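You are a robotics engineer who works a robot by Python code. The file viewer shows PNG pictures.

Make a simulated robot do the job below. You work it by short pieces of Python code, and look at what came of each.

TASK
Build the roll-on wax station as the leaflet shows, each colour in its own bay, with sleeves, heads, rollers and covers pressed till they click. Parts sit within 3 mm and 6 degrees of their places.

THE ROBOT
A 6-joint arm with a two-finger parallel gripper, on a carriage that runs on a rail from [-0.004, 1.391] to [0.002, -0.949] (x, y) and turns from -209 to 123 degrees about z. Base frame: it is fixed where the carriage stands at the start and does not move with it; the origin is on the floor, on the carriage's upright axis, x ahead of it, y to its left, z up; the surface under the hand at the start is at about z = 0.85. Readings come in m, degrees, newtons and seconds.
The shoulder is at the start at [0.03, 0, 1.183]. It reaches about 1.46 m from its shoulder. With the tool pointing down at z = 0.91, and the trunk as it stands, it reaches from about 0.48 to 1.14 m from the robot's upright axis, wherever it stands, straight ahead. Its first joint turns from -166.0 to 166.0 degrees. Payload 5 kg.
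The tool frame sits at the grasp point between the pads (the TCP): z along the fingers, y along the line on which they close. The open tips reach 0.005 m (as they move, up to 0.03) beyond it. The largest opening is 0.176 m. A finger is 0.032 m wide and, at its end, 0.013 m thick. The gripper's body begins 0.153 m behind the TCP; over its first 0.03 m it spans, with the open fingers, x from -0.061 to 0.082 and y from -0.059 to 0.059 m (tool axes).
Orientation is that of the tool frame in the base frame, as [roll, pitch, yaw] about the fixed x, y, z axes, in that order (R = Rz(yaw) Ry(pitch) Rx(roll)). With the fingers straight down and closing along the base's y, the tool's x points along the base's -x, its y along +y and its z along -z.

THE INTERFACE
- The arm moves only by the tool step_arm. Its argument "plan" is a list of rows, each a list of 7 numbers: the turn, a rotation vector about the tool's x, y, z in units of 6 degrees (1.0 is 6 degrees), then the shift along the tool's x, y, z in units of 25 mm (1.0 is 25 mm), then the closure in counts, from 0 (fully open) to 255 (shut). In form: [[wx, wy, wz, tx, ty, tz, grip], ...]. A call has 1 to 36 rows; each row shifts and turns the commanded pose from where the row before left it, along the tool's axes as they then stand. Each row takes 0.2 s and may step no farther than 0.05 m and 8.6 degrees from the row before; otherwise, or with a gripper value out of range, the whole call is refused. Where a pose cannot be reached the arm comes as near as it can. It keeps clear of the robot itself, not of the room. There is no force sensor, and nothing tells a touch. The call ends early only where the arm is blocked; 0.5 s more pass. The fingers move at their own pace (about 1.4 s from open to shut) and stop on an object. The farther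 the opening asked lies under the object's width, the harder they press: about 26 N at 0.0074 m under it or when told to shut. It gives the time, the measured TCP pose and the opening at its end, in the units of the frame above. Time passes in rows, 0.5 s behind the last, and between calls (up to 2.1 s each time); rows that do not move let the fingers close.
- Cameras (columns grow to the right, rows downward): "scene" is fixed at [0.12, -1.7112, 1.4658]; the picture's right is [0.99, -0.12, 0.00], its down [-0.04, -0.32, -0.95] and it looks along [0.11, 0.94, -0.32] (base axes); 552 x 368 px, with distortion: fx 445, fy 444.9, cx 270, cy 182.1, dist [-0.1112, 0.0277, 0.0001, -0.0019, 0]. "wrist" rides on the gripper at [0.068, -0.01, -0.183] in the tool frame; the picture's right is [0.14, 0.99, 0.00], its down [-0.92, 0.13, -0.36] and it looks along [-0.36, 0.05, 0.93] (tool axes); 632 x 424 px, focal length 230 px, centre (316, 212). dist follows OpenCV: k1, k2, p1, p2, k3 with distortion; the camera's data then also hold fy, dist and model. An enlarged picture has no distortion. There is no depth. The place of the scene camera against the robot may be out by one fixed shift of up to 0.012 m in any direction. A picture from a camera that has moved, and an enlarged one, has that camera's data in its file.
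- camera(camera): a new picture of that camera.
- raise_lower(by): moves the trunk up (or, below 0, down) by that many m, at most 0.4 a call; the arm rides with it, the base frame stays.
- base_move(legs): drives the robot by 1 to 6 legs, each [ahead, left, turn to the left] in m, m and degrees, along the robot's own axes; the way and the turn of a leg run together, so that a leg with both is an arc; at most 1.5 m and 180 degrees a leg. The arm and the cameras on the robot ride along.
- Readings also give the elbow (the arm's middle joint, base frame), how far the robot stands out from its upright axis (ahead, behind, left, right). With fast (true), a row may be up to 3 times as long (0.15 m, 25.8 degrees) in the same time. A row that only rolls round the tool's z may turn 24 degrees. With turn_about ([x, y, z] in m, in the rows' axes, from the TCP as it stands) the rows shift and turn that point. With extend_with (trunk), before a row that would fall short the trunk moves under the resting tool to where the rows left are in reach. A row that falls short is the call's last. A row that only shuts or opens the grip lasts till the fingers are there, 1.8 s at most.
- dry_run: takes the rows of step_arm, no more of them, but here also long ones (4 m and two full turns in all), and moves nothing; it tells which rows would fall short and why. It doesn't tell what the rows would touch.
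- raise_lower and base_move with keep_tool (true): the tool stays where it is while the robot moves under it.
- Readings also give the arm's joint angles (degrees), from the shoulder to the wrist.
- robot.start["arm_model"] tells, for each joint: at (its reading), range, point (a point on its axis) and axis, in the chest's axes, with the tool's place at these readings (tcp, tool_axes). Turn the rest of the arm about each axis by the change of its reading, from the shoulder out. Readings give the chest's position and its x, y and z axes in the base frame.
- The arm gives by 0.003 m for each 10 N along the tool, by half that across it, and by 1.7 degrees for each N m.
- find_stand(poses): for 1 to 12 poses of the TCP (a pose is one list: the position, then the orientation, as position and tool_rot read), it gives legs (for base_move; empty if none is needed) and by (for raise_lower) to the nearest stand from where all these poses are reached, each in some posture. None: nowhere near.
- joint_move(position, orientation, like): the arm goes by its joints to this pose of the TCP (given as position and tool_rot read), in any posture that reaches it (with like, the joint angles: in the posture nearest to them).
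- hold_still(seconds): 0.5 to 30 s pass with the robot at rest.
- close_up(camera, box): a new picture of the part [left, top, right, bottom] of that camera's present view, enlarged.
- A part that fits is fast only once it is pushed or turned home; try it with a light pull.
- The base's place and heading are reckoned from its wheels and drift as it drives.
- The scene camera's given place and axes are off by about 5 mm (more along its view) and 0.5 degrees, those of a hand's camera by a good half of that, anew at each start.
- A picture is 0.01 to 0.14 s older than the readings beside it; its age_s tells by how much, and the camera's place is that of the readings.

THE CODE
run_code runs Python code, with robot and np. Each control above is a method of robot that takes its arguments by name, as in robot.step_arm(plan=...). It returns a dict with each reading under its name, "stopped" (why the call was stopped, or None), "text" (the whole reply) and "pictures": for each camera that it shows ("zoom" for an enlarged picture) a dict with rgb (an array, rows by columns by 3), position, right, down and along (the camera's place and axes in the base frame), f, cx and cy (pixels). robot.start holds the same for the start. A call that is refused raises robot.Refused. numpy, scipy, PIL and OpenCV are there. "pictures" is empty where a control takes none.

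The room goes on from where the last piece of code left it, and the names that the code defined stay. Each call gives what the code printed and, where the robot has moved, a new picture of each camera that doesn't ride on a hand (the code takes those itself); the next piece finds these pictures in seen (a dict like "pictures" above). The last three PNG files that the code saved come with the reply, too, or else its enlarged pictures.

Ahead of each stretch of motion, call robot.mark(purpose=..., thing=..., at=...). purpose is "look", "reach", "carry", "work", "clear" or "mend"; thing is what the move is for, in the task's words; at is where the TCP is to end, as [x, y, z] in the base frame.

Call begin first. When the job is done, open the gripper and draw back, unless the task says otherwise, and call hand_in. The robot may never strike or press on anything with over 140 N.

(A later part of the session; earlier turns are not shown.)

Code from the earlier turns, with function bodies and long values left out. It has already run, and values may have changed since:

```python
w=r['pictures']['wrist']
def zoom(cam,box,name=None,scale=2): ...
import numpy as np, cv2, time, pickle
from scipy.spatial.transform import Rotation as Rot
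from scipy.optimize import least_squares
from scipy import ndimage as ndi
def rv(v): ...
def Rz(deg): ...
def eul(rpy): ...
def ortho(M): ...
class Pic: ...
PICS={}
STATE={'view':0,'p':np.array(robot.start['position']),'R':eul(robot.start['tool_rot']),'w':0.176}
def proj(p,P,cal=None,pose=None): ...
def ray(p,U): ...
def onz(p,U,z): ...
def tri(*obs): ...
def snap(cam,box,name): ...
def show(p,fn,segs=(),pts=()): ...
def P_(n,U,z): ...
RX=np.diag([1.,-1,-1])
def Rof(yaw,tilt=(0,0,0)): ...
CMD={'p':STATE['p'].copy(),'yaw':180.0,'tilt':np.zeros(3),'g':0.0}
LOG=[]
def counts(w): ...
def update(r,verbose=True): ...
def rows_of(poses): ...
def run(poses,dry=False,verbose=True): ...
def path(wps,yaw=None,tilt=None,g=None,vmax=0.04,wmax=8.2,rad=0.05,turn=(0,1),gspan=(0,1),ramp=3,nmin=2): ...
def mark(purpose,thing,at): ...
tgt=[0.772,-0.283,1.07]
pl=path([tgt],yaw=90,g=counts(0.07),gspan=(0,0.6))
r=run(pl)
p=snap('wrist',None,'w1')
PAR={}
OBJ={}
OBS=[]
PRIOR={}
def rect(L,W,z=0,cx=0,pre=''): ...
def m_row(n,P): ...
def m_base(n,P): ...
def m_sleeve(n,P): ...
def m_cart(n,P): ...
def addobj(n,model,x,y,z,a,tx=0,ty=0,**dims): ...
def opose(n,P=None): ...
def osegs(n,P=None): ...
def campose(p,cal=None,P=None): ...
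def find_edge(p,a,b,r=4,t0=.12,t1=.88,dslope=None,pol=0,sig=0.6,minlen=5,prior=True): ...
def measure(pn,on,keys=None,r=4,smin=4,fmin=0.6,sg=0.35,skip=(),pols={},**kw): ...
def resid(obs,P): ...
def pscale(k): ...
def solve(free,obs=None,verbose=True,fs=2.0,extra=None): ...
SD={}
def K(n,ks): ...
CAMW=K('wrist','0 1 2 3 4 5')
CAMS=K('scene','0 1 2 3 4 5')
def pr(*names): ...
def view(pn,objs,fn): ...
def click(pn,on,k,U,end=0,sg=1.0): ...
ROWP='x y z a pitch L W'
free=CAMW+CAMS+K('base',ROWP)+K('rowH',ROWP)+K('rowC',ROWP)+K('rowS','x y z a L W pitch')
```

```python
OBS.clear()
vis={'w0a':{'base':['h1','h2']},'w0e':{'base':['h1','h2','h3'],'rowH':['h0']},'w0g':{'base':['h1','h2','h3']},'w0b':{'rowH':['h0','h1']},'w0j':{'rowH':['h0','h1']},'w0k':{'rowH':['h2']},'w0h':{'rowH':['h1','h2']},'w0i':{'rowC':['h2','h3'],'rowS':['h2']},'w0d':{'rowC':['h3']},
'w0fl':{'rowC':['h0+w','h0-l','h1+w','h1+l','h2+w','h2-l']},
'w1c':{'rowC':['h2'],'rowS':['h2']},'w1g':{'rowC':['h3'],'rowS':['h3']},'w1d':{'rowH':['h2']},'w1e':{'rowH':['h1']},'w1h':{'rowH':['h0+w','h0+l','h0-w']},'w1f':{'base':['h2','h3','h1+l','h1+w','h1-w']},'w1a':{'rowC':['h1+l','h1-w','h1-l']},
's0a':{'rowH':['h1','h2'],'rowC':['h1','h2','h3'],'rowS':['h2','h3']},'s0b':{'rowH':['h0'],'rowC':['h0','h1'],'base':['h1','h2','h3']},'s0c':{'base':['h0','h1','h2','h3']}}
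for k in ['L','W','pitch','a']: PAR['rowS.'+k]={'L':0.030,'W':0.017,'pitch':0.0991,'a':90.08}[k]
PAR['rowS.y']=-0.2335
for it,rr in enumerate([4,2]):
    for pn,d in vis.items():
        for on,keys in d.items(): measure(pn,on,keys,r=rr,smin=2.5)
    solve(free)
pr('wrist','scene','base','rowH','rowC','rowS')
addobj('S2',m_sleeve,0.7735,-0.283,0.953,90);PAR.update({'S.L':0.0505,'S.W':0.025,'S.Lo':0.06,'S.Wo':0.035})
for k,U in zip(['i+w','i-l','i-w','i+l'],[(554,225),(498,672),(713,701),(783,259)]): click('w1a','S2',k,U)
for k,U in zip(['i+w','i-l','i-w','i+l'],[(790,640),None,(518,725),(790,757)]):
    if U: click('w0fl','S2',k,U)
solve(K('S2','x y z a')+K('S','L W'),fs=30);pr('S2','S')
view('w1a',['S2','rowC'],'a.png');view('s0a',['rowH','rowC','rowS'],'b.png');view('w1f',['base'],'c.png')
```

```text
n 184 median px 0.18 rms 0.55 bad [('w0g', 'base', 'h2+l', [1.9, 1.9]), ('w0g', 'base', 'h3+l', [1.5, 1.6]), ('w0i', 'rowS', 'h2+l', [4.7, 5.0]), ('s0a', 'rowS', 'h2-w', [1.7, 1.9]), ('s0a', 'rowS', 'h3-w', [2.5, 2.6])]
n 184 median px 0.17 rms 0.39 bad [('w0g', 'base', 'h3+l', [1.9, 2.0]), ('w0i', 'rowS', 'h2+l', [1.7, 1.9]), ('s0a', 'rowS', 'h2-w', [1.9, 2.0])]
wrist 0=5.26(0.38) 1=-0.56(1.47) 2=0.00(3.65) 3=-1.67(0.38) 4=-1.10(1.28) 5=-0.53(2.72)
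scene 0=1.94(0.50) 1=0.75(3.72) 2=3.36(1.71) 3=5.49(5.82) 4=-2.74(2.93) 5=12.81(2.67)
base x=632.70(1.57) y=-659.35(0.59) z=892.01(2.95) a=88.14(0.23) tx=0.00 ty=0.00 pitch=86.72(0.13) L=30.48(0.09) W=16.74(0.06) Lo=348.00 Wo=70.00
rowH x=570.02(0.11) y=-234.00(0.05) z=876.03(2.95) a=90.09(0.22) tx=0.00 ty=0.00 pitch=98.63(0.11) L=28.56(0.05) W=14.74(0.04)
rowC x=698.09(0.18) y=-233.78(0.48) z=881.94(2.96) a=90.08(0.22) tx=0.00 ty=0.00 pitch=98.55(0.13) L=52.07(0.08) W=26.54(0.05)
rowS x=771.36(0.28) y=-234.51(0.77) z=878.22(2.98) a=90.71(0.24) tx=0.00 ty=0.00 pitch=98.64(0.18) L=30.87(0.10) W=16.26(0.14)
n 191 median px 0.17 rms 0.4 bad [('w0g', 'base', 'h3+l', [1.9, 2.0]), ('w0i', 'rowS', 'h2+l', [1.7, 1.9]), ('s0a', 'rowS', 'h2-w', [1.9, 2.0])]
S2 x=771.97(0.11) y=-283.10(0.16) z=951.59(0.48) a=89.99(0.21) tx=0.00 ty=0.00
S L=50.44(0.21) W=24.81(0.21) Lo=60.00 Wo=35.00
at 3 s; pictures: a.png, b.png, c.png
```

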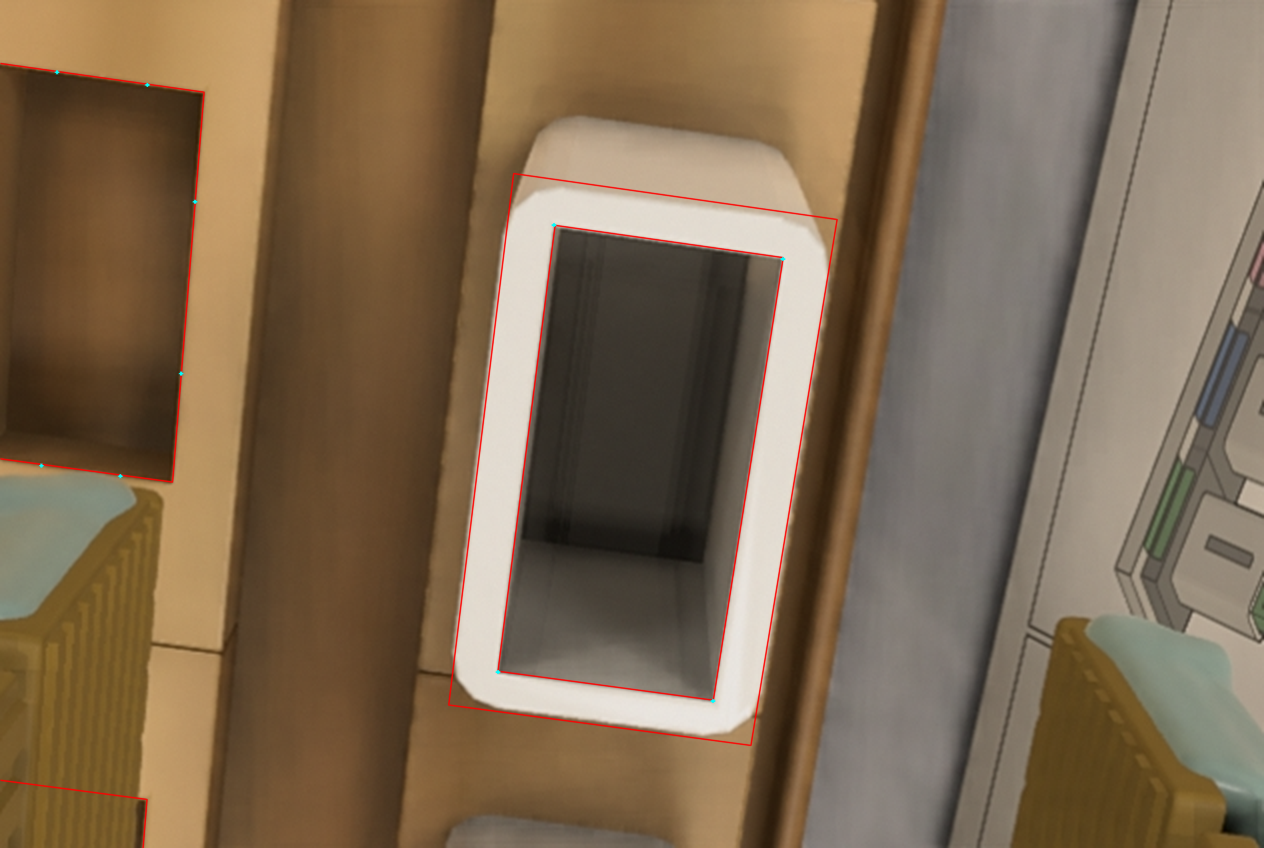

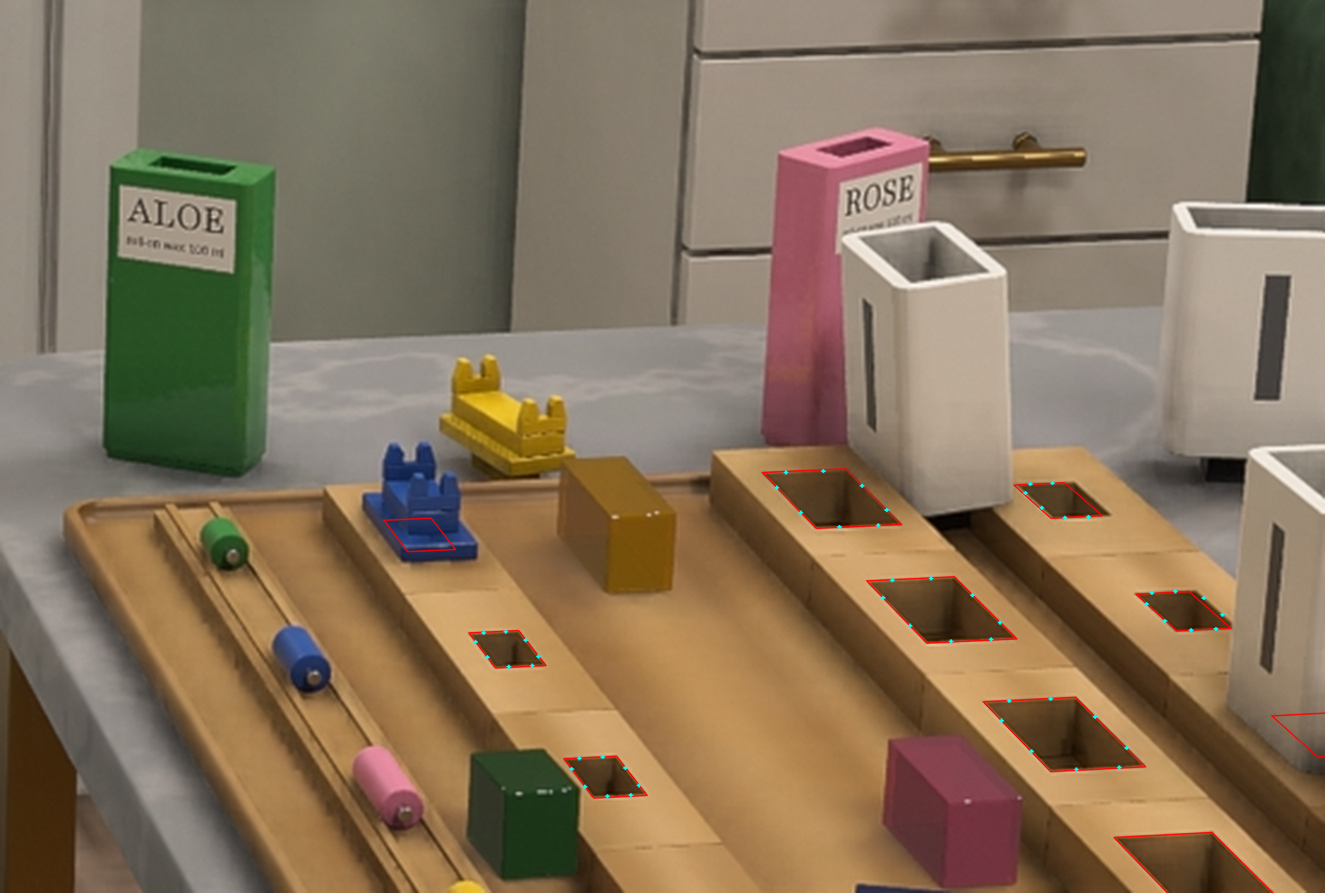

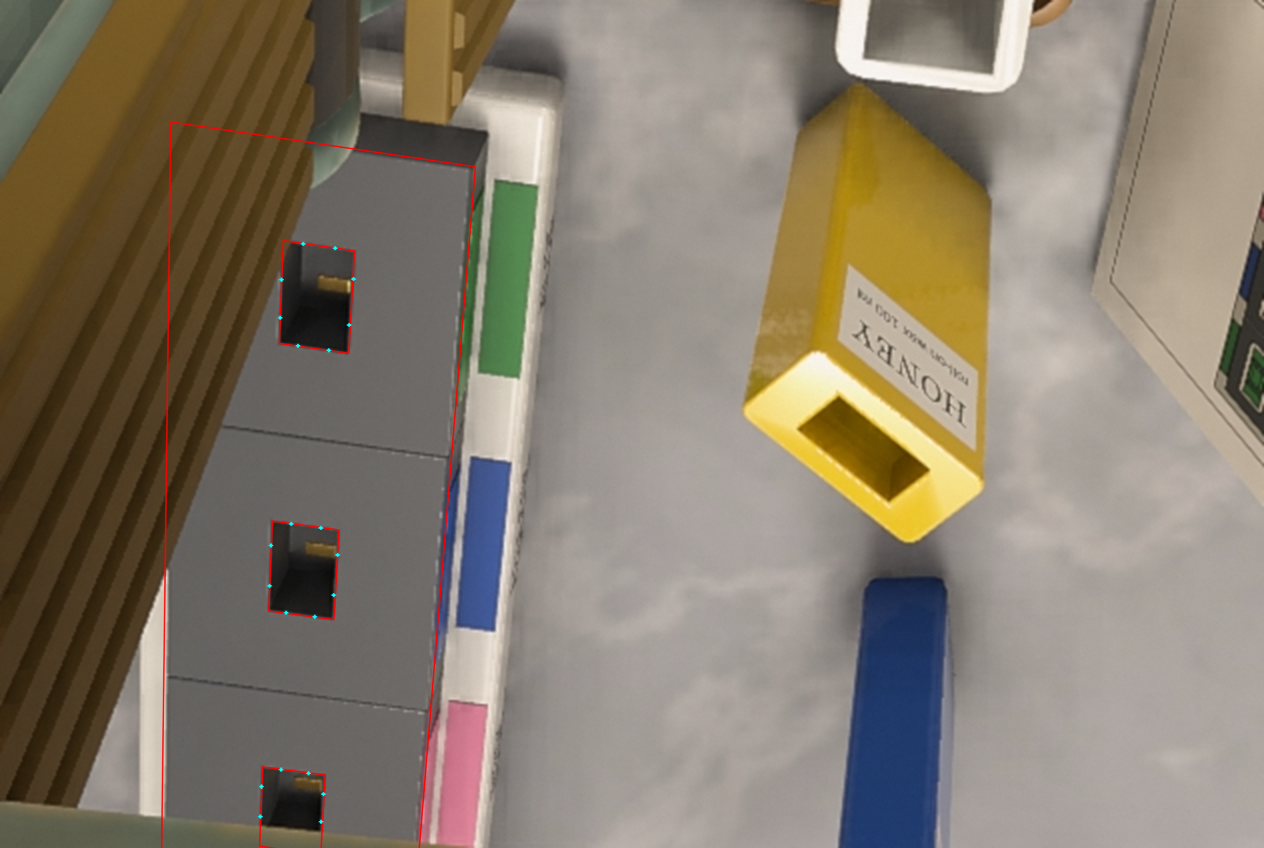

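```python
MOUNT=[]
def addmount(pn):
    p=PICS[pn];t,R=p.tcp;MOUNT.append((R.T@(p.C0-t),R.T@p.R0))
addmount('w0a');addmount('w1')
def mount(): return np.mean([m[0] for m in MOUNT],0),Rot.from_matrix(np.array([m[1] for m in MOUNT])).mean().as_matrix()
def toolpose(pn):
    p=PICS[pn] if isinstance(pn,str) else pn;t,R=mount();Rt=p.R0@R.T;return p.C0-Rt@t,Rt
print([np.degrees(Rot.from_matrix(m[1]@mount()[1].T).as_rotvec()) for m in MOUNT])
def tool_y(pn,U,y):
    t,R=toolpose(pn);C,d=ray(pn,U);C=R.T@(C-t);d=R.T@d;return np.round(1000*(C+d*(y-C[1])/d[1]),1)
for n,U,y in [('w0fl',(734,100),-0.088),('w0fl',(746,508),-0.088),('w0fr',(497,84),0.088),('w0fr',(380,452),0.088),('w1a',(163,492),-0.035),('w1a',(1059,616),0.035)]: print(n,tool_y(n,U,y))
t,R=toolpose('w1')
for U,y in [((502,620),-0.035),((693,615),0.035),((652,588),0.035)]:
    C,d=ray('s1a',U);C=R.T@(C-t);d=R.T@d
    x=0.016 if U[0]==652 else -0.016;print('scene',np.round(1000*(C+d*(x-C[0])/d[0]),1))
t,R=toolpose('w0a')
for U,y in [((416,722),0.088),((494,721),0.088)]:
    C,d=ray('s0g',U);C=R.T@(C-t);d=R.T@d;print('scene0',np.round(1000*(C+d*(y-C[1])/d[1]),1))
PAR['S.Lo']=0.0585;PAR['S.Wo']=0.034
measure('w1a','S2',r=3,t0=.2,t1=.8);measure('w0fl','S2',['i-w','o-w','i+l','o+l'],r=3,t0=.2,t1=.8);measure('s0d','S2',['i'],r=2)
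addobj('S1',m_sleeve,0.772,-0.382,0.9516,90)
measure('w1b','S1',['i'],r=10,pol=0);solve(K('S1','x y a'));measure('w1b','S1',r=3,t0=.2,t1=.8);measure('s0d','S1',['i'],r=2)
solve(K('S2','x y z a')+K('S1','x y z a')+K('S','L W Lo Wo'));pr('S1','S2','S')
snap('scene',[385,170,447,232],'s1b')
view('s1b',['S1','S2'],'a.png');view('w1b',['S1'],'b.png')
snap('scene',[350,155,412,200],'s1c');show('s1c','c.png')
```

```text
[array([0.0338, 0.0507, 0.0177]), array([-0.0338, -0.0507, -0.0177])]
w0fl [ 15.9 -88.   -7.3]
w0fl [-14.7 -88.   -7.1]
w0fr [11.  88.   8.4]
w0fr [-21.7  88.    8.4]
w1a [ 20.9 -35.   -3.2]
w1a [ 8.9 35.  43.3]
scene [-16.  -36.7  25.3]
scene [-16.   33.9  25.4]
scene [16.  32.6 24.2]
scene0 [14.4 88.   0.8]
scene0 [-16.9  88.    1. ]
n 203 median px 0.17 rms 0.44 bad [('w0g', 'base', 'h3+l', [1.9, 2.0]), ('w0i', 'rowS', 'h2+l', [1.7, 1.9]), ('s0a', 'rowS', 'h2-w', [1.9, 2.0]), ('w0fl', 'S2', 'o-w', [1.9, 1.8]), ('w0fl', 'S2', 'o+l', [1.8, 1.3])]
n 210 median px 0.17 rms 0.4 bad [('w0g', 'base', 'h3+l', [1.9, 2.0]), ('w0i', 'rowS', 'h2+l', [1.7, 1.9]), ('s0a', 'rowS', 'h2-w', [1.9, 2.0]), ('w0fl', 'S2', 'o+l', [1.9, 1.5])]
S1 x=772.04(0.04) y=-381.67(0.06) z=952.17(0.08) a=90.09(0.19) tx=0.00 ty=0.00
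S2 x=771.93(0.04) y=-283.12(0.03) z=952.04(0.08) a=90.06(0.18) tx=0.00 ty=0.00
S L=50.37(0.06) W=24.81(0.06) Lo=58.82(0.07) Wo=35.28(0.13)
at 3 s; pictures: a.png, b.png, c.png
```

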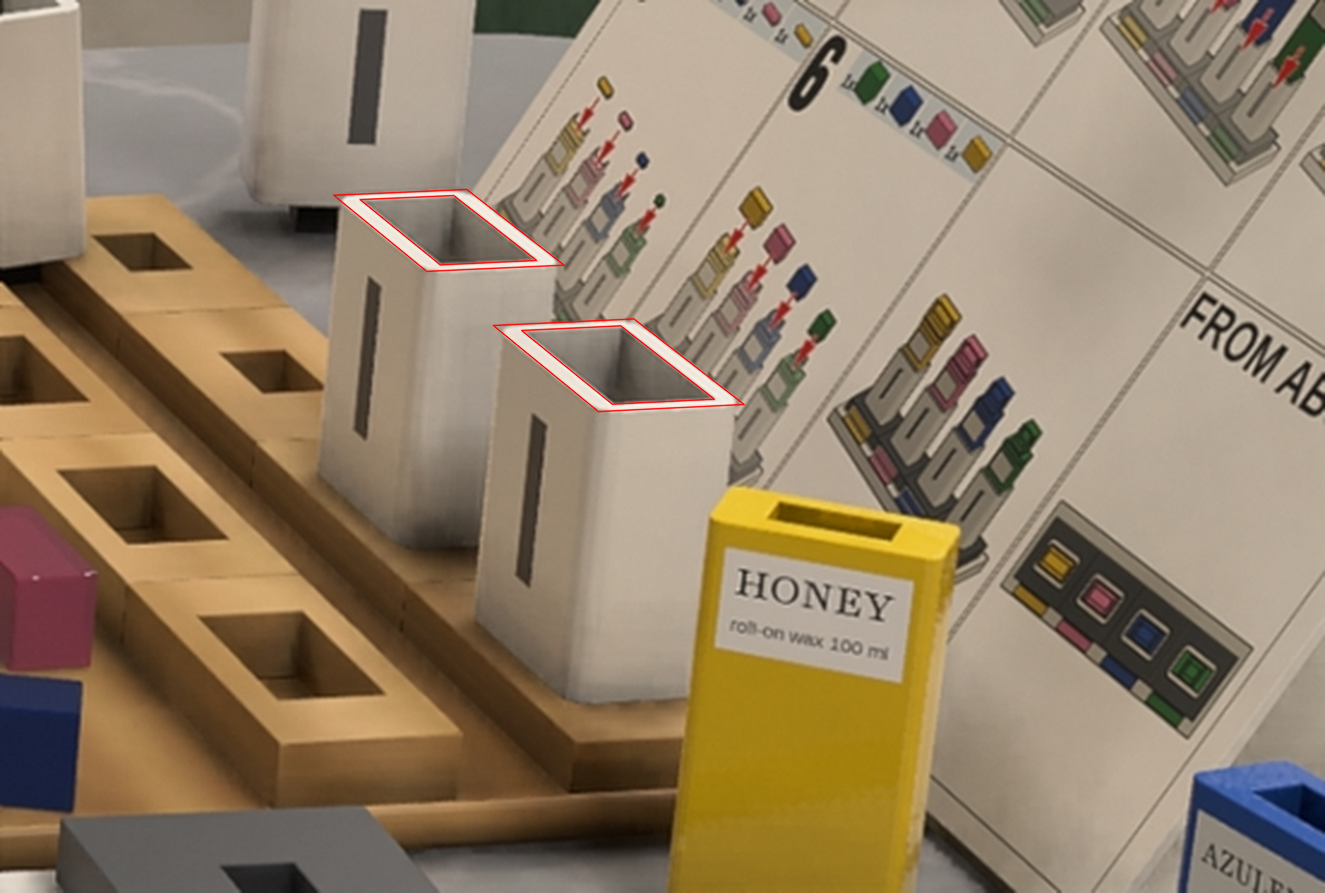

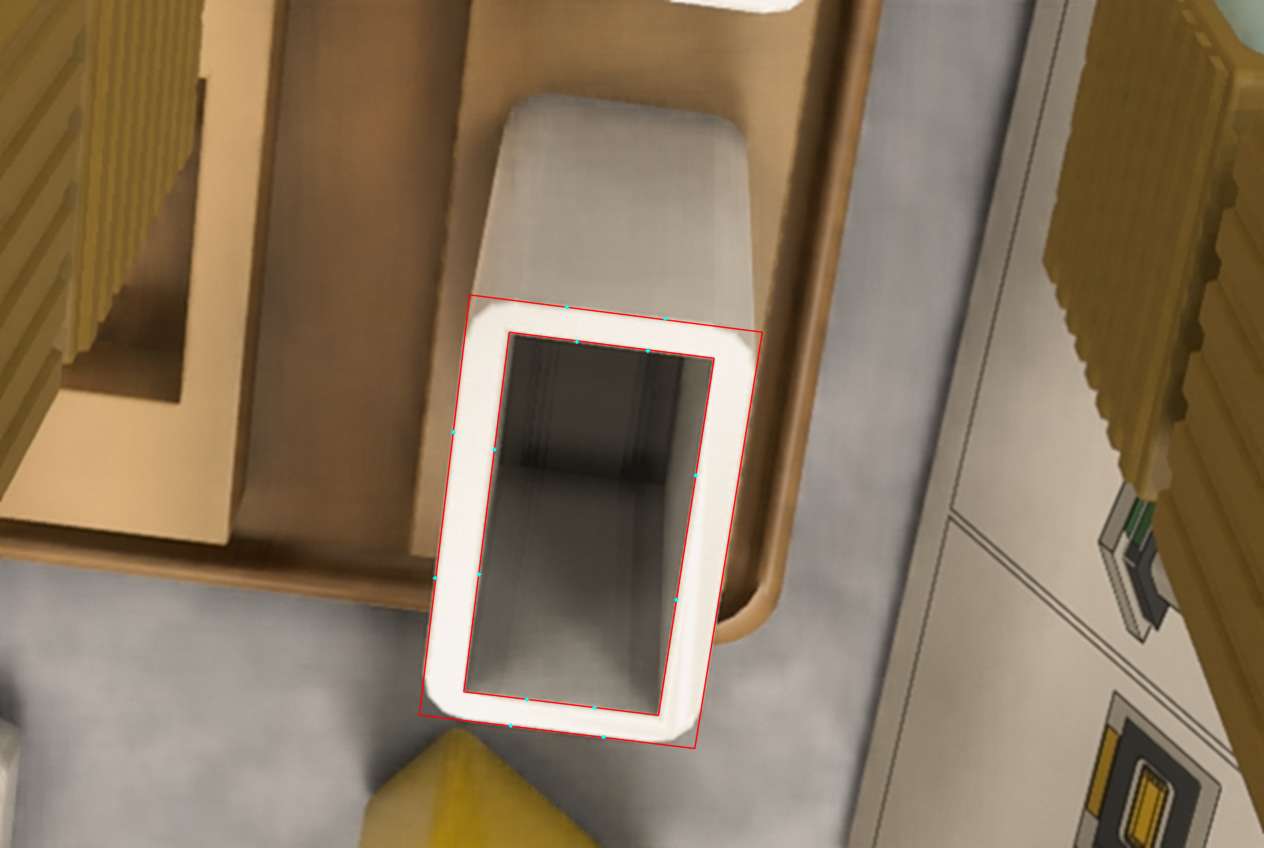

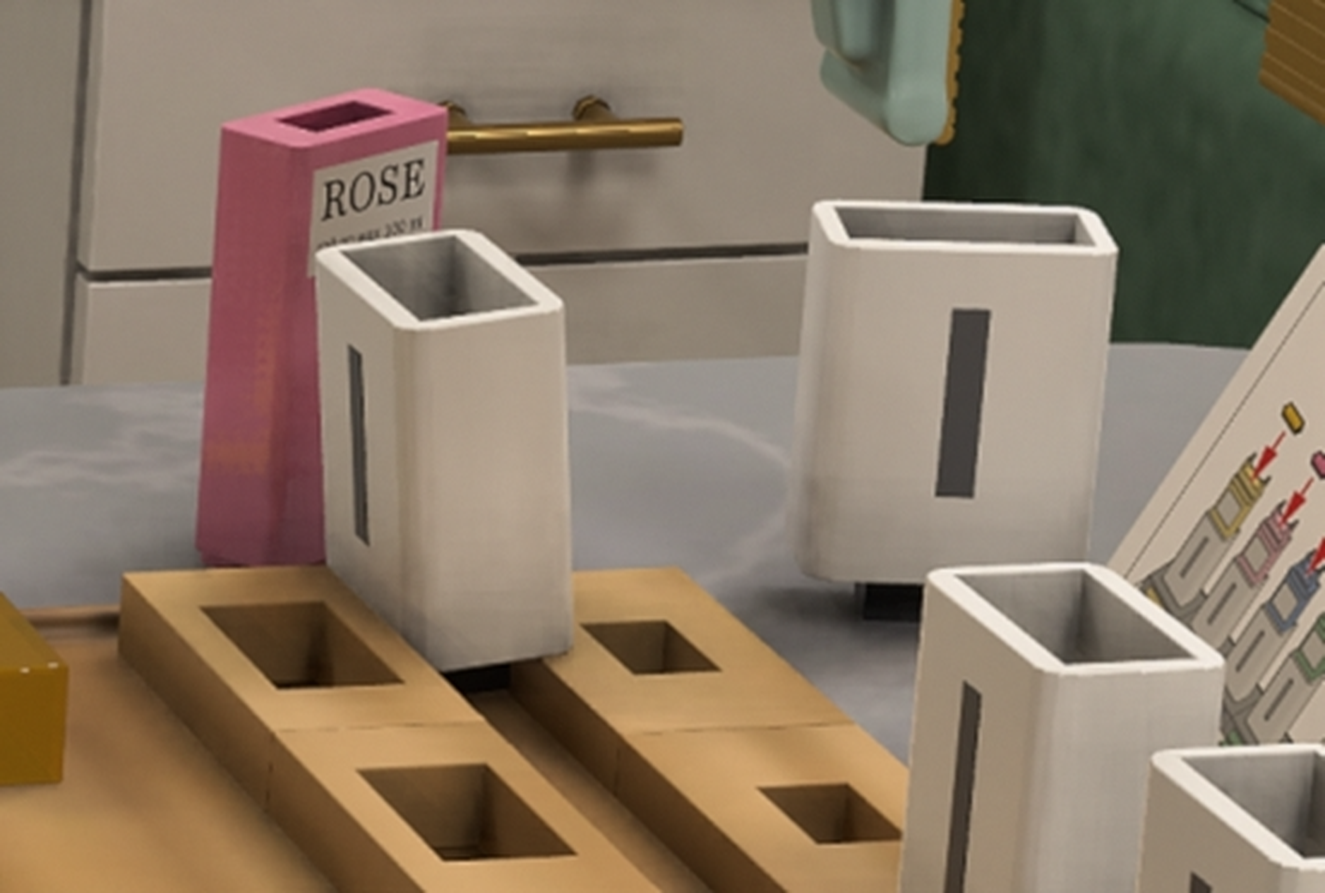

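```python
snap('wrist',[185,170,290,240],'w1L');snap('wrist',[335,180,440,250],'w1R');snap('scene',[385,122,430,168],'s1d')
show('w1L','a.png');show('w1R','b.png');show('s1d','c.png')
```

```text
at 3 s; pictures: a.png, b.png, c.png
```

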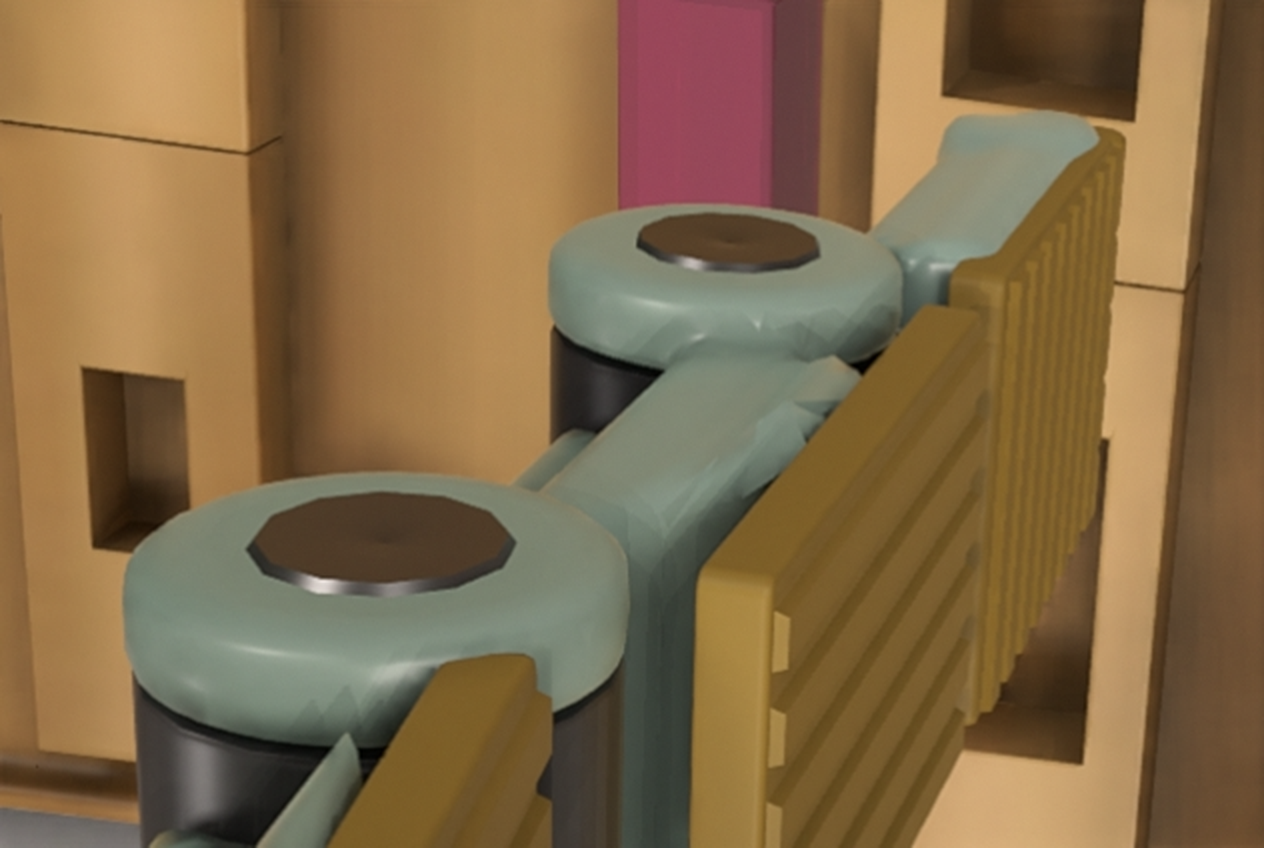

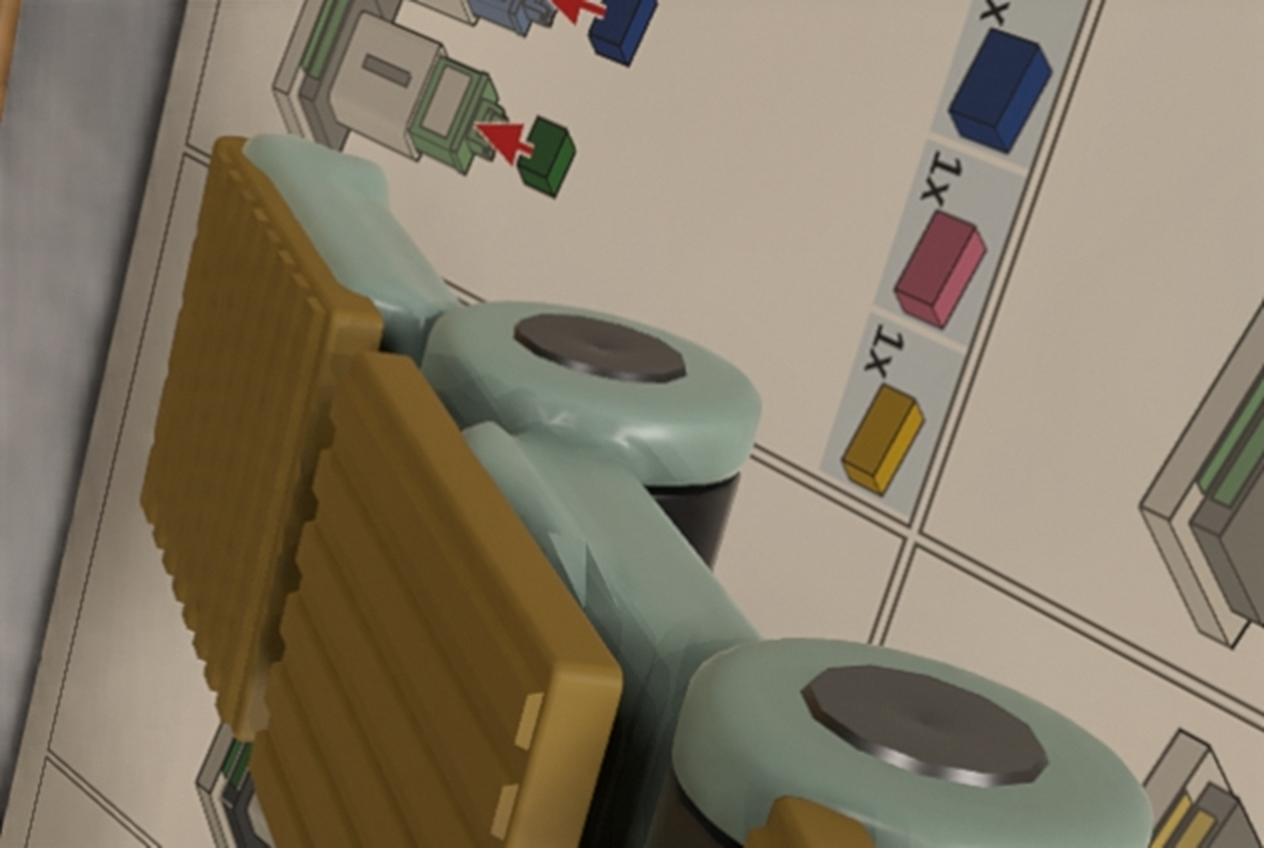

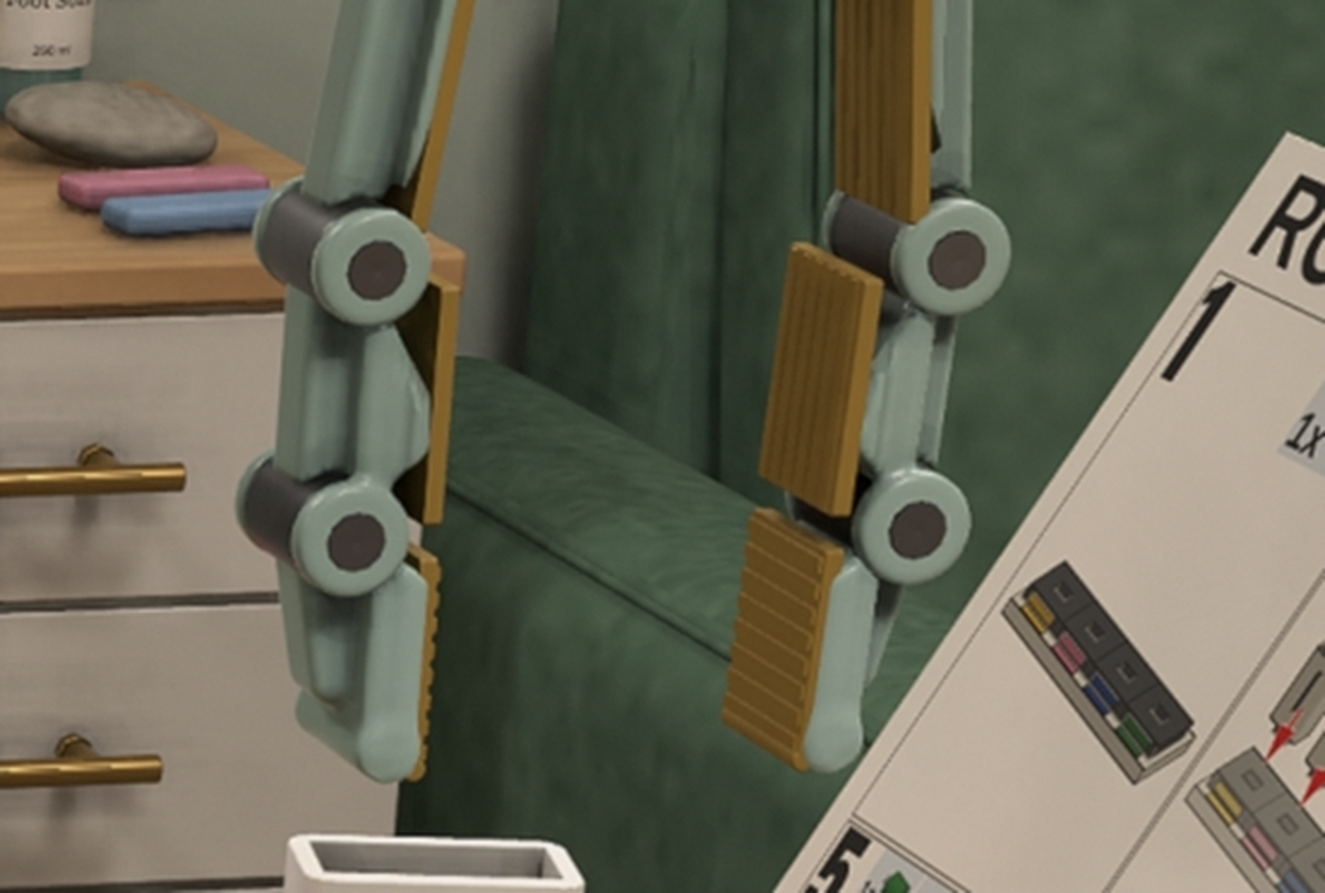

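```python
ATT={}
def toolpose_c(pn,P):
    p=PICS[pn];t,R=toolpose(p)
    if 'v%d.0'%p.view in P:
        v=np.array([P['v%d.%d'%(p.view,k)] for k in range(6)]);Q=rv(v[:3]);return p.C0+v[3:]+Q@(t-p.C0),Q@R
    return t,R
_mc={}
def mount():
    n=len(MOUNT)
    if n not in _mc:_mc[n]=np.mean([m[0] for m in MOUNT],0),Rot.from_matrix(np.array([m[1] for m in MOUNT])).mean().as_matrix()
    return _mc[n]
def opose(n,P=None):
    P=PAR if P is None else P
    t,R=np.array([P[n+'.x'],P[n+'.y'],P[n+'.z']]),rv(np.radians([P[n+'.tx'],P[n+'.ty'],0]))@Rz(P[n+'.a'])
    if n in ATT:   # given in the hand frame: tool frame turned so that z is up
        tt,Rt=toolpose_c(ATT[n],P);Rt=Rt@RX;return tt+Rt@t,Rt@R
    return t,R
def m_grip(n,P):
    w=P[n+'.w']/2;tip=P[n+'.tip'];d={}
    for sy,ny in[(1,'L'),(-1,'R')]:   # hand frame: +y is the left finger in the wrist picture
        for sx,nx in[(1,'f'),(-1,'b')]:
            a=np.array([sx*P['G.xd'],sy*(w+P['G.yl']),-tip+P['G.zl']]);d['dl'+ny+nx]=(a,a+[1e-4,0,0])
            a=np.array([sx*P['G.xd'],sy*(w+P['G.yu']),-tip+P['G.zu']]);d['du'+ny+nx]=(a,a+[1e-4,0,0])
            d['side'+ny+nx]=(np.array([sx*P['G.hw'],sy*(w+.0007),-tip+0.003]),np.array([sx*P['G.hw'],sy*(w+.0007),-tip+0.04]))
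        d['tip'+ny]=(np.array([P['G.hw'],sy*(w+.0002),-tip+0.002]),np.array([-P['G.hw'],sy*(w+.0002),-tip+0.002]))
    return d
PAR.update({'G.xd':0.021,'G.yl':0.016,'G.zl':0.046,'G.yu':0.016,'G.zu':0.098,'G.hw':0.0158})
def addview(v,sp=0.0007,sr=0.06):
    for k in range(6): PAR.setdefault('v%d.%d'%(v,k),0.0);PRIOR['v%d.%d'%(v,k)]=(0,np.radians(sr) if k<3 else sp)
    return K('v%d'%v,'0 1 2 3 4 5')
PICS['w0']=Pic(w,'wrist',0,PICS['w0a'].tcp);PICS['w0'].name='w0'
addobj('G0',m_grip,0,0,0,0,w=0.176,tip=0.005);ATT['G0']='w0a'
addobj('G1',m_grip,0,0,0,0,w=0.0699,tip=0.028);ATT['G1']='w1'
PRIOR['G0.tip']=(0.005,0.0005);PRIOR['G0.w']=(0.176,0.0007);PRIOR['G1.w']=(0.07,0.0004);PRIOR['G.hw']=(0.0158,0.0003)
for pn,on,k,U,sg in [('w1L','G1','dlLf',(729,241),1),('w1L','G1','duLf',(383,538),1),('w1R','G1','dlRf',(601,346),1),('w1R','G1','duRf',(927,720),1),
 ('s1d','G1','duLb',(377,270),.6),('s1d','G1','dlLb',(357,542),.6),('s1d','G1','duRb',(957,260),.6),('s1d','G1','dlRb',(917,529),.6),
 ('w0e','G0','dlLf',(908,569),1),('w0e','G0','duLf',(412,757),1.5),('w0f','G0','dlLf',(529,243),1),('w0fr','G0','dlRf',(1097,357),1),('w0','G0','duRf',(1080,558),.7),
 ('s0g','G0','duLf',(573,528),1),('s0g','G0','dlLf',(562,672),1),('s0g','G0','duRf',(413,473),1),('s0g','G0','dlRf',(409,602),1)]: click(pn,on,k,U,sg=sg)
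def line(pn,on,k,U1,U2,sg=1.0): OBS.append(dict(p=pn,o=on,k=k,uv=np.array([U1,U2],float)/PICS[pn].sc,sg=sg))
line('w1L','G1','tipL',(1124,160),(1104,410));line('w1R','G1','tipR',(211,165),(145,480))
line('w0fl','G0','tipL',(736,130),(746,490));line('w0fr','G0','tipR',(488,115),(386,432))
line('w0fl','G0','sideLb',(720,527),(480,714),1.5);line('w0fr','G0','sideRb',(410,490),(600,715),1.5)
line('w0fl','G0','sideLf',(690,120),(440,240),3);line('w0fr','G0','sideRf',(540,113),(750,285),3)
VIEWS=addview(0)+addview(1)
STAT=K('base',ROWP)+K('rowH',ROWP)+K('rowC',ROWP)+K('rowS',ROWP)+K('S2','x y z a')+K('S1','x y z a')+K('S','L W Lo Wo')
GRIP=K('G','xd yl zl yu zu hw')+K('G0','w tip')+K('G1','w tip')
t=time.time();solve(GRIP,fs=100);solve(CAMW+CAMS+VIEWS+STAT+GRIP,fs=10);rr=solve(CAMW+CAMS+VIEWS+STAT+GRIP);print(time.time()-t)
pr('wrist','scene','v0','v1','G','G0','G1','base','rowH','rowC','rowS','S','S1','S2')
for o,x in zip(OBS,rr):
    if o['o'][0]=='G':print(o['p'],o['k'],np.round(x,1))
print(toolpose_c('w1',PAR)[0],STATE['p'],CMD['p'])
```

```text
n 235 median px 0.2 rms 6.05 bad [('w0g', 'base', 'h3+l', [1.9, 2.0]), ('w0i', 'rowS', 'h2+l', [1.7, 1.9]), ('s0a', 'rowS', 'h2-w', [1.9, 2.0]), ('w0fl', 'S2', 'o+l', [1.9, 1.5]), ('w1L', 'G1', 'dlLf', [29.9, 5.5]), ('w1L', 'G1', 'duLf', [36.7, 5.4]), ('w1R', 'G1', 'dlRf', [25.8, 4.6]), ('w1R', 'G1', 'duRf', [39.7, 4.6]), ('s1d', 'G1', 'duLb', [-1.7, 3.6]), ('s1d', 'G1', 'dlLb', [-0.6, 5.8]), ('s1d', 'G1', 'duRb', [5.7, 2.8]), ('s1d', 'G1', 'dlRb', [4.7, 5.6])]
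n 235 median px 0.18 rms 0.46 bad [('w0i', 'rowS', 'h2+l', [1.1, 1.5]), ('s0a', 'rowS', 'h2-w', [1.4, 1.5])]
n 235 median px 0.14 rms 0.48 bad [('w0g', 'base', 'h3+w', [1.4, 0.2]), ('w0g', 'base', 'h3+l', [1.6, 1.7]), ('w0i', 'rowS', 'h2+l', [1.5, 1.8]), ('s0a', 'rowS', 'h2-w', [1.7, 1.9])]
13.747178316116333
wrist 0=2.93(0.83) 1=-1.17(0.68) 2=-1.45(0.54) 3=2.42(0.14) 4=-3.73(0.26) 5=0.32(0.68)
scene 0=3.04(0.43) 1=0.33(0.96) 2=0.72(1.03) 3=2.61(1.92) 4=5.13(1.38) 5=-4.88(3.99)
v0 0=0.73(0.69) 1=-1.76(0.88) 2=-0.36(0.73) 3=0.29(0.59) 4=0.07(0.57) 5=0.89(0.54)
v1 0=1.56(0.83) 1=0.80(0.88) 2=0.43(0.74) 3=-0.29(0.59) 4=-0.05(0.57) 5=-0.88(0.54)
G xd=16.76(0.17) yl=18.01(0.17) zl=46.26(0.36) yu=19.32(0.16) zu=96.15(0.38) hw=15.73(0.14)
G0 x=0.00 y=0.00 z=0.00 a=0.00 tx=0.00 ty=0.00 w=175.59(0.44) tip=4.95(0.49)
G1 x=0.00 y=0.00 z=0.00 a=0.00 tx=0.00 ty=0.00 w=69.87(0.22) tip=29.67(0.53)
base x=634.29(0.77) y=-663.47(1.32) z=884.82(1.13) a=88.18(0.06) tx=0.00 ty=0.00 pitch=87.97(0.22) L=30.94(0.11) W=16.95(0.07) Lo=348.00 Wo=70.00
rowH x=570.39(0.66) y=-232.25(0.56) z=868.70(1.16) a=90.14(0.05) tx=0.00 ty=0.00 pitch=99.92(0.24) L=28.92(0.08) W=14.93(0.05)
rowC x=700.18(0.61) y=-231.89(0.55) z=875.00(1.14) a=90.14(0.05) tx=0.00 ty=0.00 pitch=99.81(0.24) L=52.78(0.13) W=26.90(0.08)
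rowS x=774.51(0.67) y=-232.42(0.56) z=871.56(1.14) a=90.91(0.10) tx=0.00 ty=0.00 pitch=99.69(0.25) L=31.23(0.11) W=16.63(0.15)
S L=50.92(0.14) W=25.09(0.08) Lo=59.51(0.16) Wo=35.65(0.16)
S1 x=775.38(0.66) y=-381.27(0.73) z=946.06(1.02) a=90.19(0.20) tx=0.00 ty=0.00
S2 x=775.09(0.63) y=-281.52(0.59) z=946.03(1.02) a=90.18(0.18) tx=0.00 ty=0.00
w1L dlLf [ 0.4 -0.4]
w1L duLf [-0.1 -0. ]
w1R dlRf [-0.3  0.3]
w1R duRf [-0.2  0.4]
s1d duLb [-0.1 -0.2]
s1d dlLb [-0.3 -0.3]
s1d duRb [0.1 0.1]
s1d dlRb [0.1 0.5]
w0e dlLf [ 0.1 -0. ]
w0e duLf [ 0.3 -0.6]
w0f dlLf [0.3 0.6]
w0fr dlRf [ 0.9 -0. ]
w0 duRf [ 0.2 -0.8]
s0g duLf [-1.5  0.5]
s0g dlLf [-0.5  0.6]
s0g duRf [ 0.6 -0.6]
s0g dlRf [ 0.3 -0.5]
w1L tipL [-0.2 -0.9]
w1R tipR [-0.4 -0. ]
w0fl tipL [ 0.1 -0.2]
w0fr tipR [-0.1 -0.1]
w0fl sideLb [-4.7  2.3]
w0fr sideRb [ 3.6 -1. ]
w0fl sideLf [-1.8  2.3]
w0fr sideRf [0.9 1. ]
[ 0.7718 -0.2823  1.0699] [ 0.7719 -0.2819  1.0701] [ 0.772 -0.283  1.07 ]
at 3 s; pictures: none, as the robot has not moved
```

```python
def box_of(cam,pts,pad=6,minw=None):
    if cam=='wrist':
        t,R=mount();d=dict(rgb=np.zeros((1,1,3)),f=230,cx=316,cy=212,position=STATE['p']+STATE['R']@t);Rc=STATE['R']@R;W,H=632,424
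        d.update(right=Rc[:,0],down=Rc[:,1],along=Rc[:,2]);uv=proj(Pic(d,'wrist',-9),pts)
    else:
        p=PICS['s0a'];C,R=campose(p);q=(np.atleast_2d(pts)-C)@R;x=q[:,:2]/q[:,2:];r2=(x**2).sum(1,keepdims=True)
        uv=x*(1-0.1112*r2+0.0277*r2**2)*445+[270,182.1];W,H=552,368
    lo,hi=uv.min(0)-pad,uv.max(0)+pad;c=(lo+hi)/2;w=max(hi[0]-lo[0],(hi[1]-lo[1])*W/H,minw or W/6.5);h=w*H/W
    c=np.clip(c,[w/2,h/2],[W-w/2,H-h/2])
    return [max(0,c[0]-w/2),max(0,c[1]-h/2),min(W,c[0]+w/2),min(H,c[1]+h/2)]
def pts_of(on,keys=None): return np.array([x for k,s in osegs(on).items() if keys is None or any(k.startswith(q) for q in keys) for x in s])
def look(name,pts,cam='wrist',pad=6,minw=None): return snap(cam,box_of(cam,pts,pad,minw),name)
pl=path([[0.7753,-0.2822,0.9437]],yaw=90.3,g=counts(0.055),vmax=0.03,gspan=(0,0.5))
mark('reach','sleeve',pl[-1][0]);r=run(pl)
snap('wrist',None,'w2');addmount('w2');print(MOUNT[-1][0])
look('w2a',pts_of('S2'));look('w2b',pts_of('rowS',['h2']));look('w2c',pts_of('rowC',['h2']));look('w2d',pts_of('rowH',['h1']))
view('w2',['S2','S1','rowS','rowC','rowH'],'a.png');view('w2a',['S2'],'b.png')
look('s2a',np.r_[pts_of('S2'),[[0.775,-0.28,0.87],[0.775,-0.28,1.0]]],'scene');view('s2a',['S2','S1'],'c.png')
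```

```text
v2 t=5.2 stopped: None pos [ 0.7769 -0.2814  0.9446] meas-cmd mm [1.6 0.8 0.9] rot err [ 0.1  0.  -0. ] w 0.0548 j [20.8, 43.3, 0.0, 99.7, 0.2, 37.0, 68.7] chest [0.0007, 0.0007, 1.1838]
[ 0.0669 -0.0108 -0.182 ]
at 5 s; pictures: scene, a.png, b.png, c.png
```

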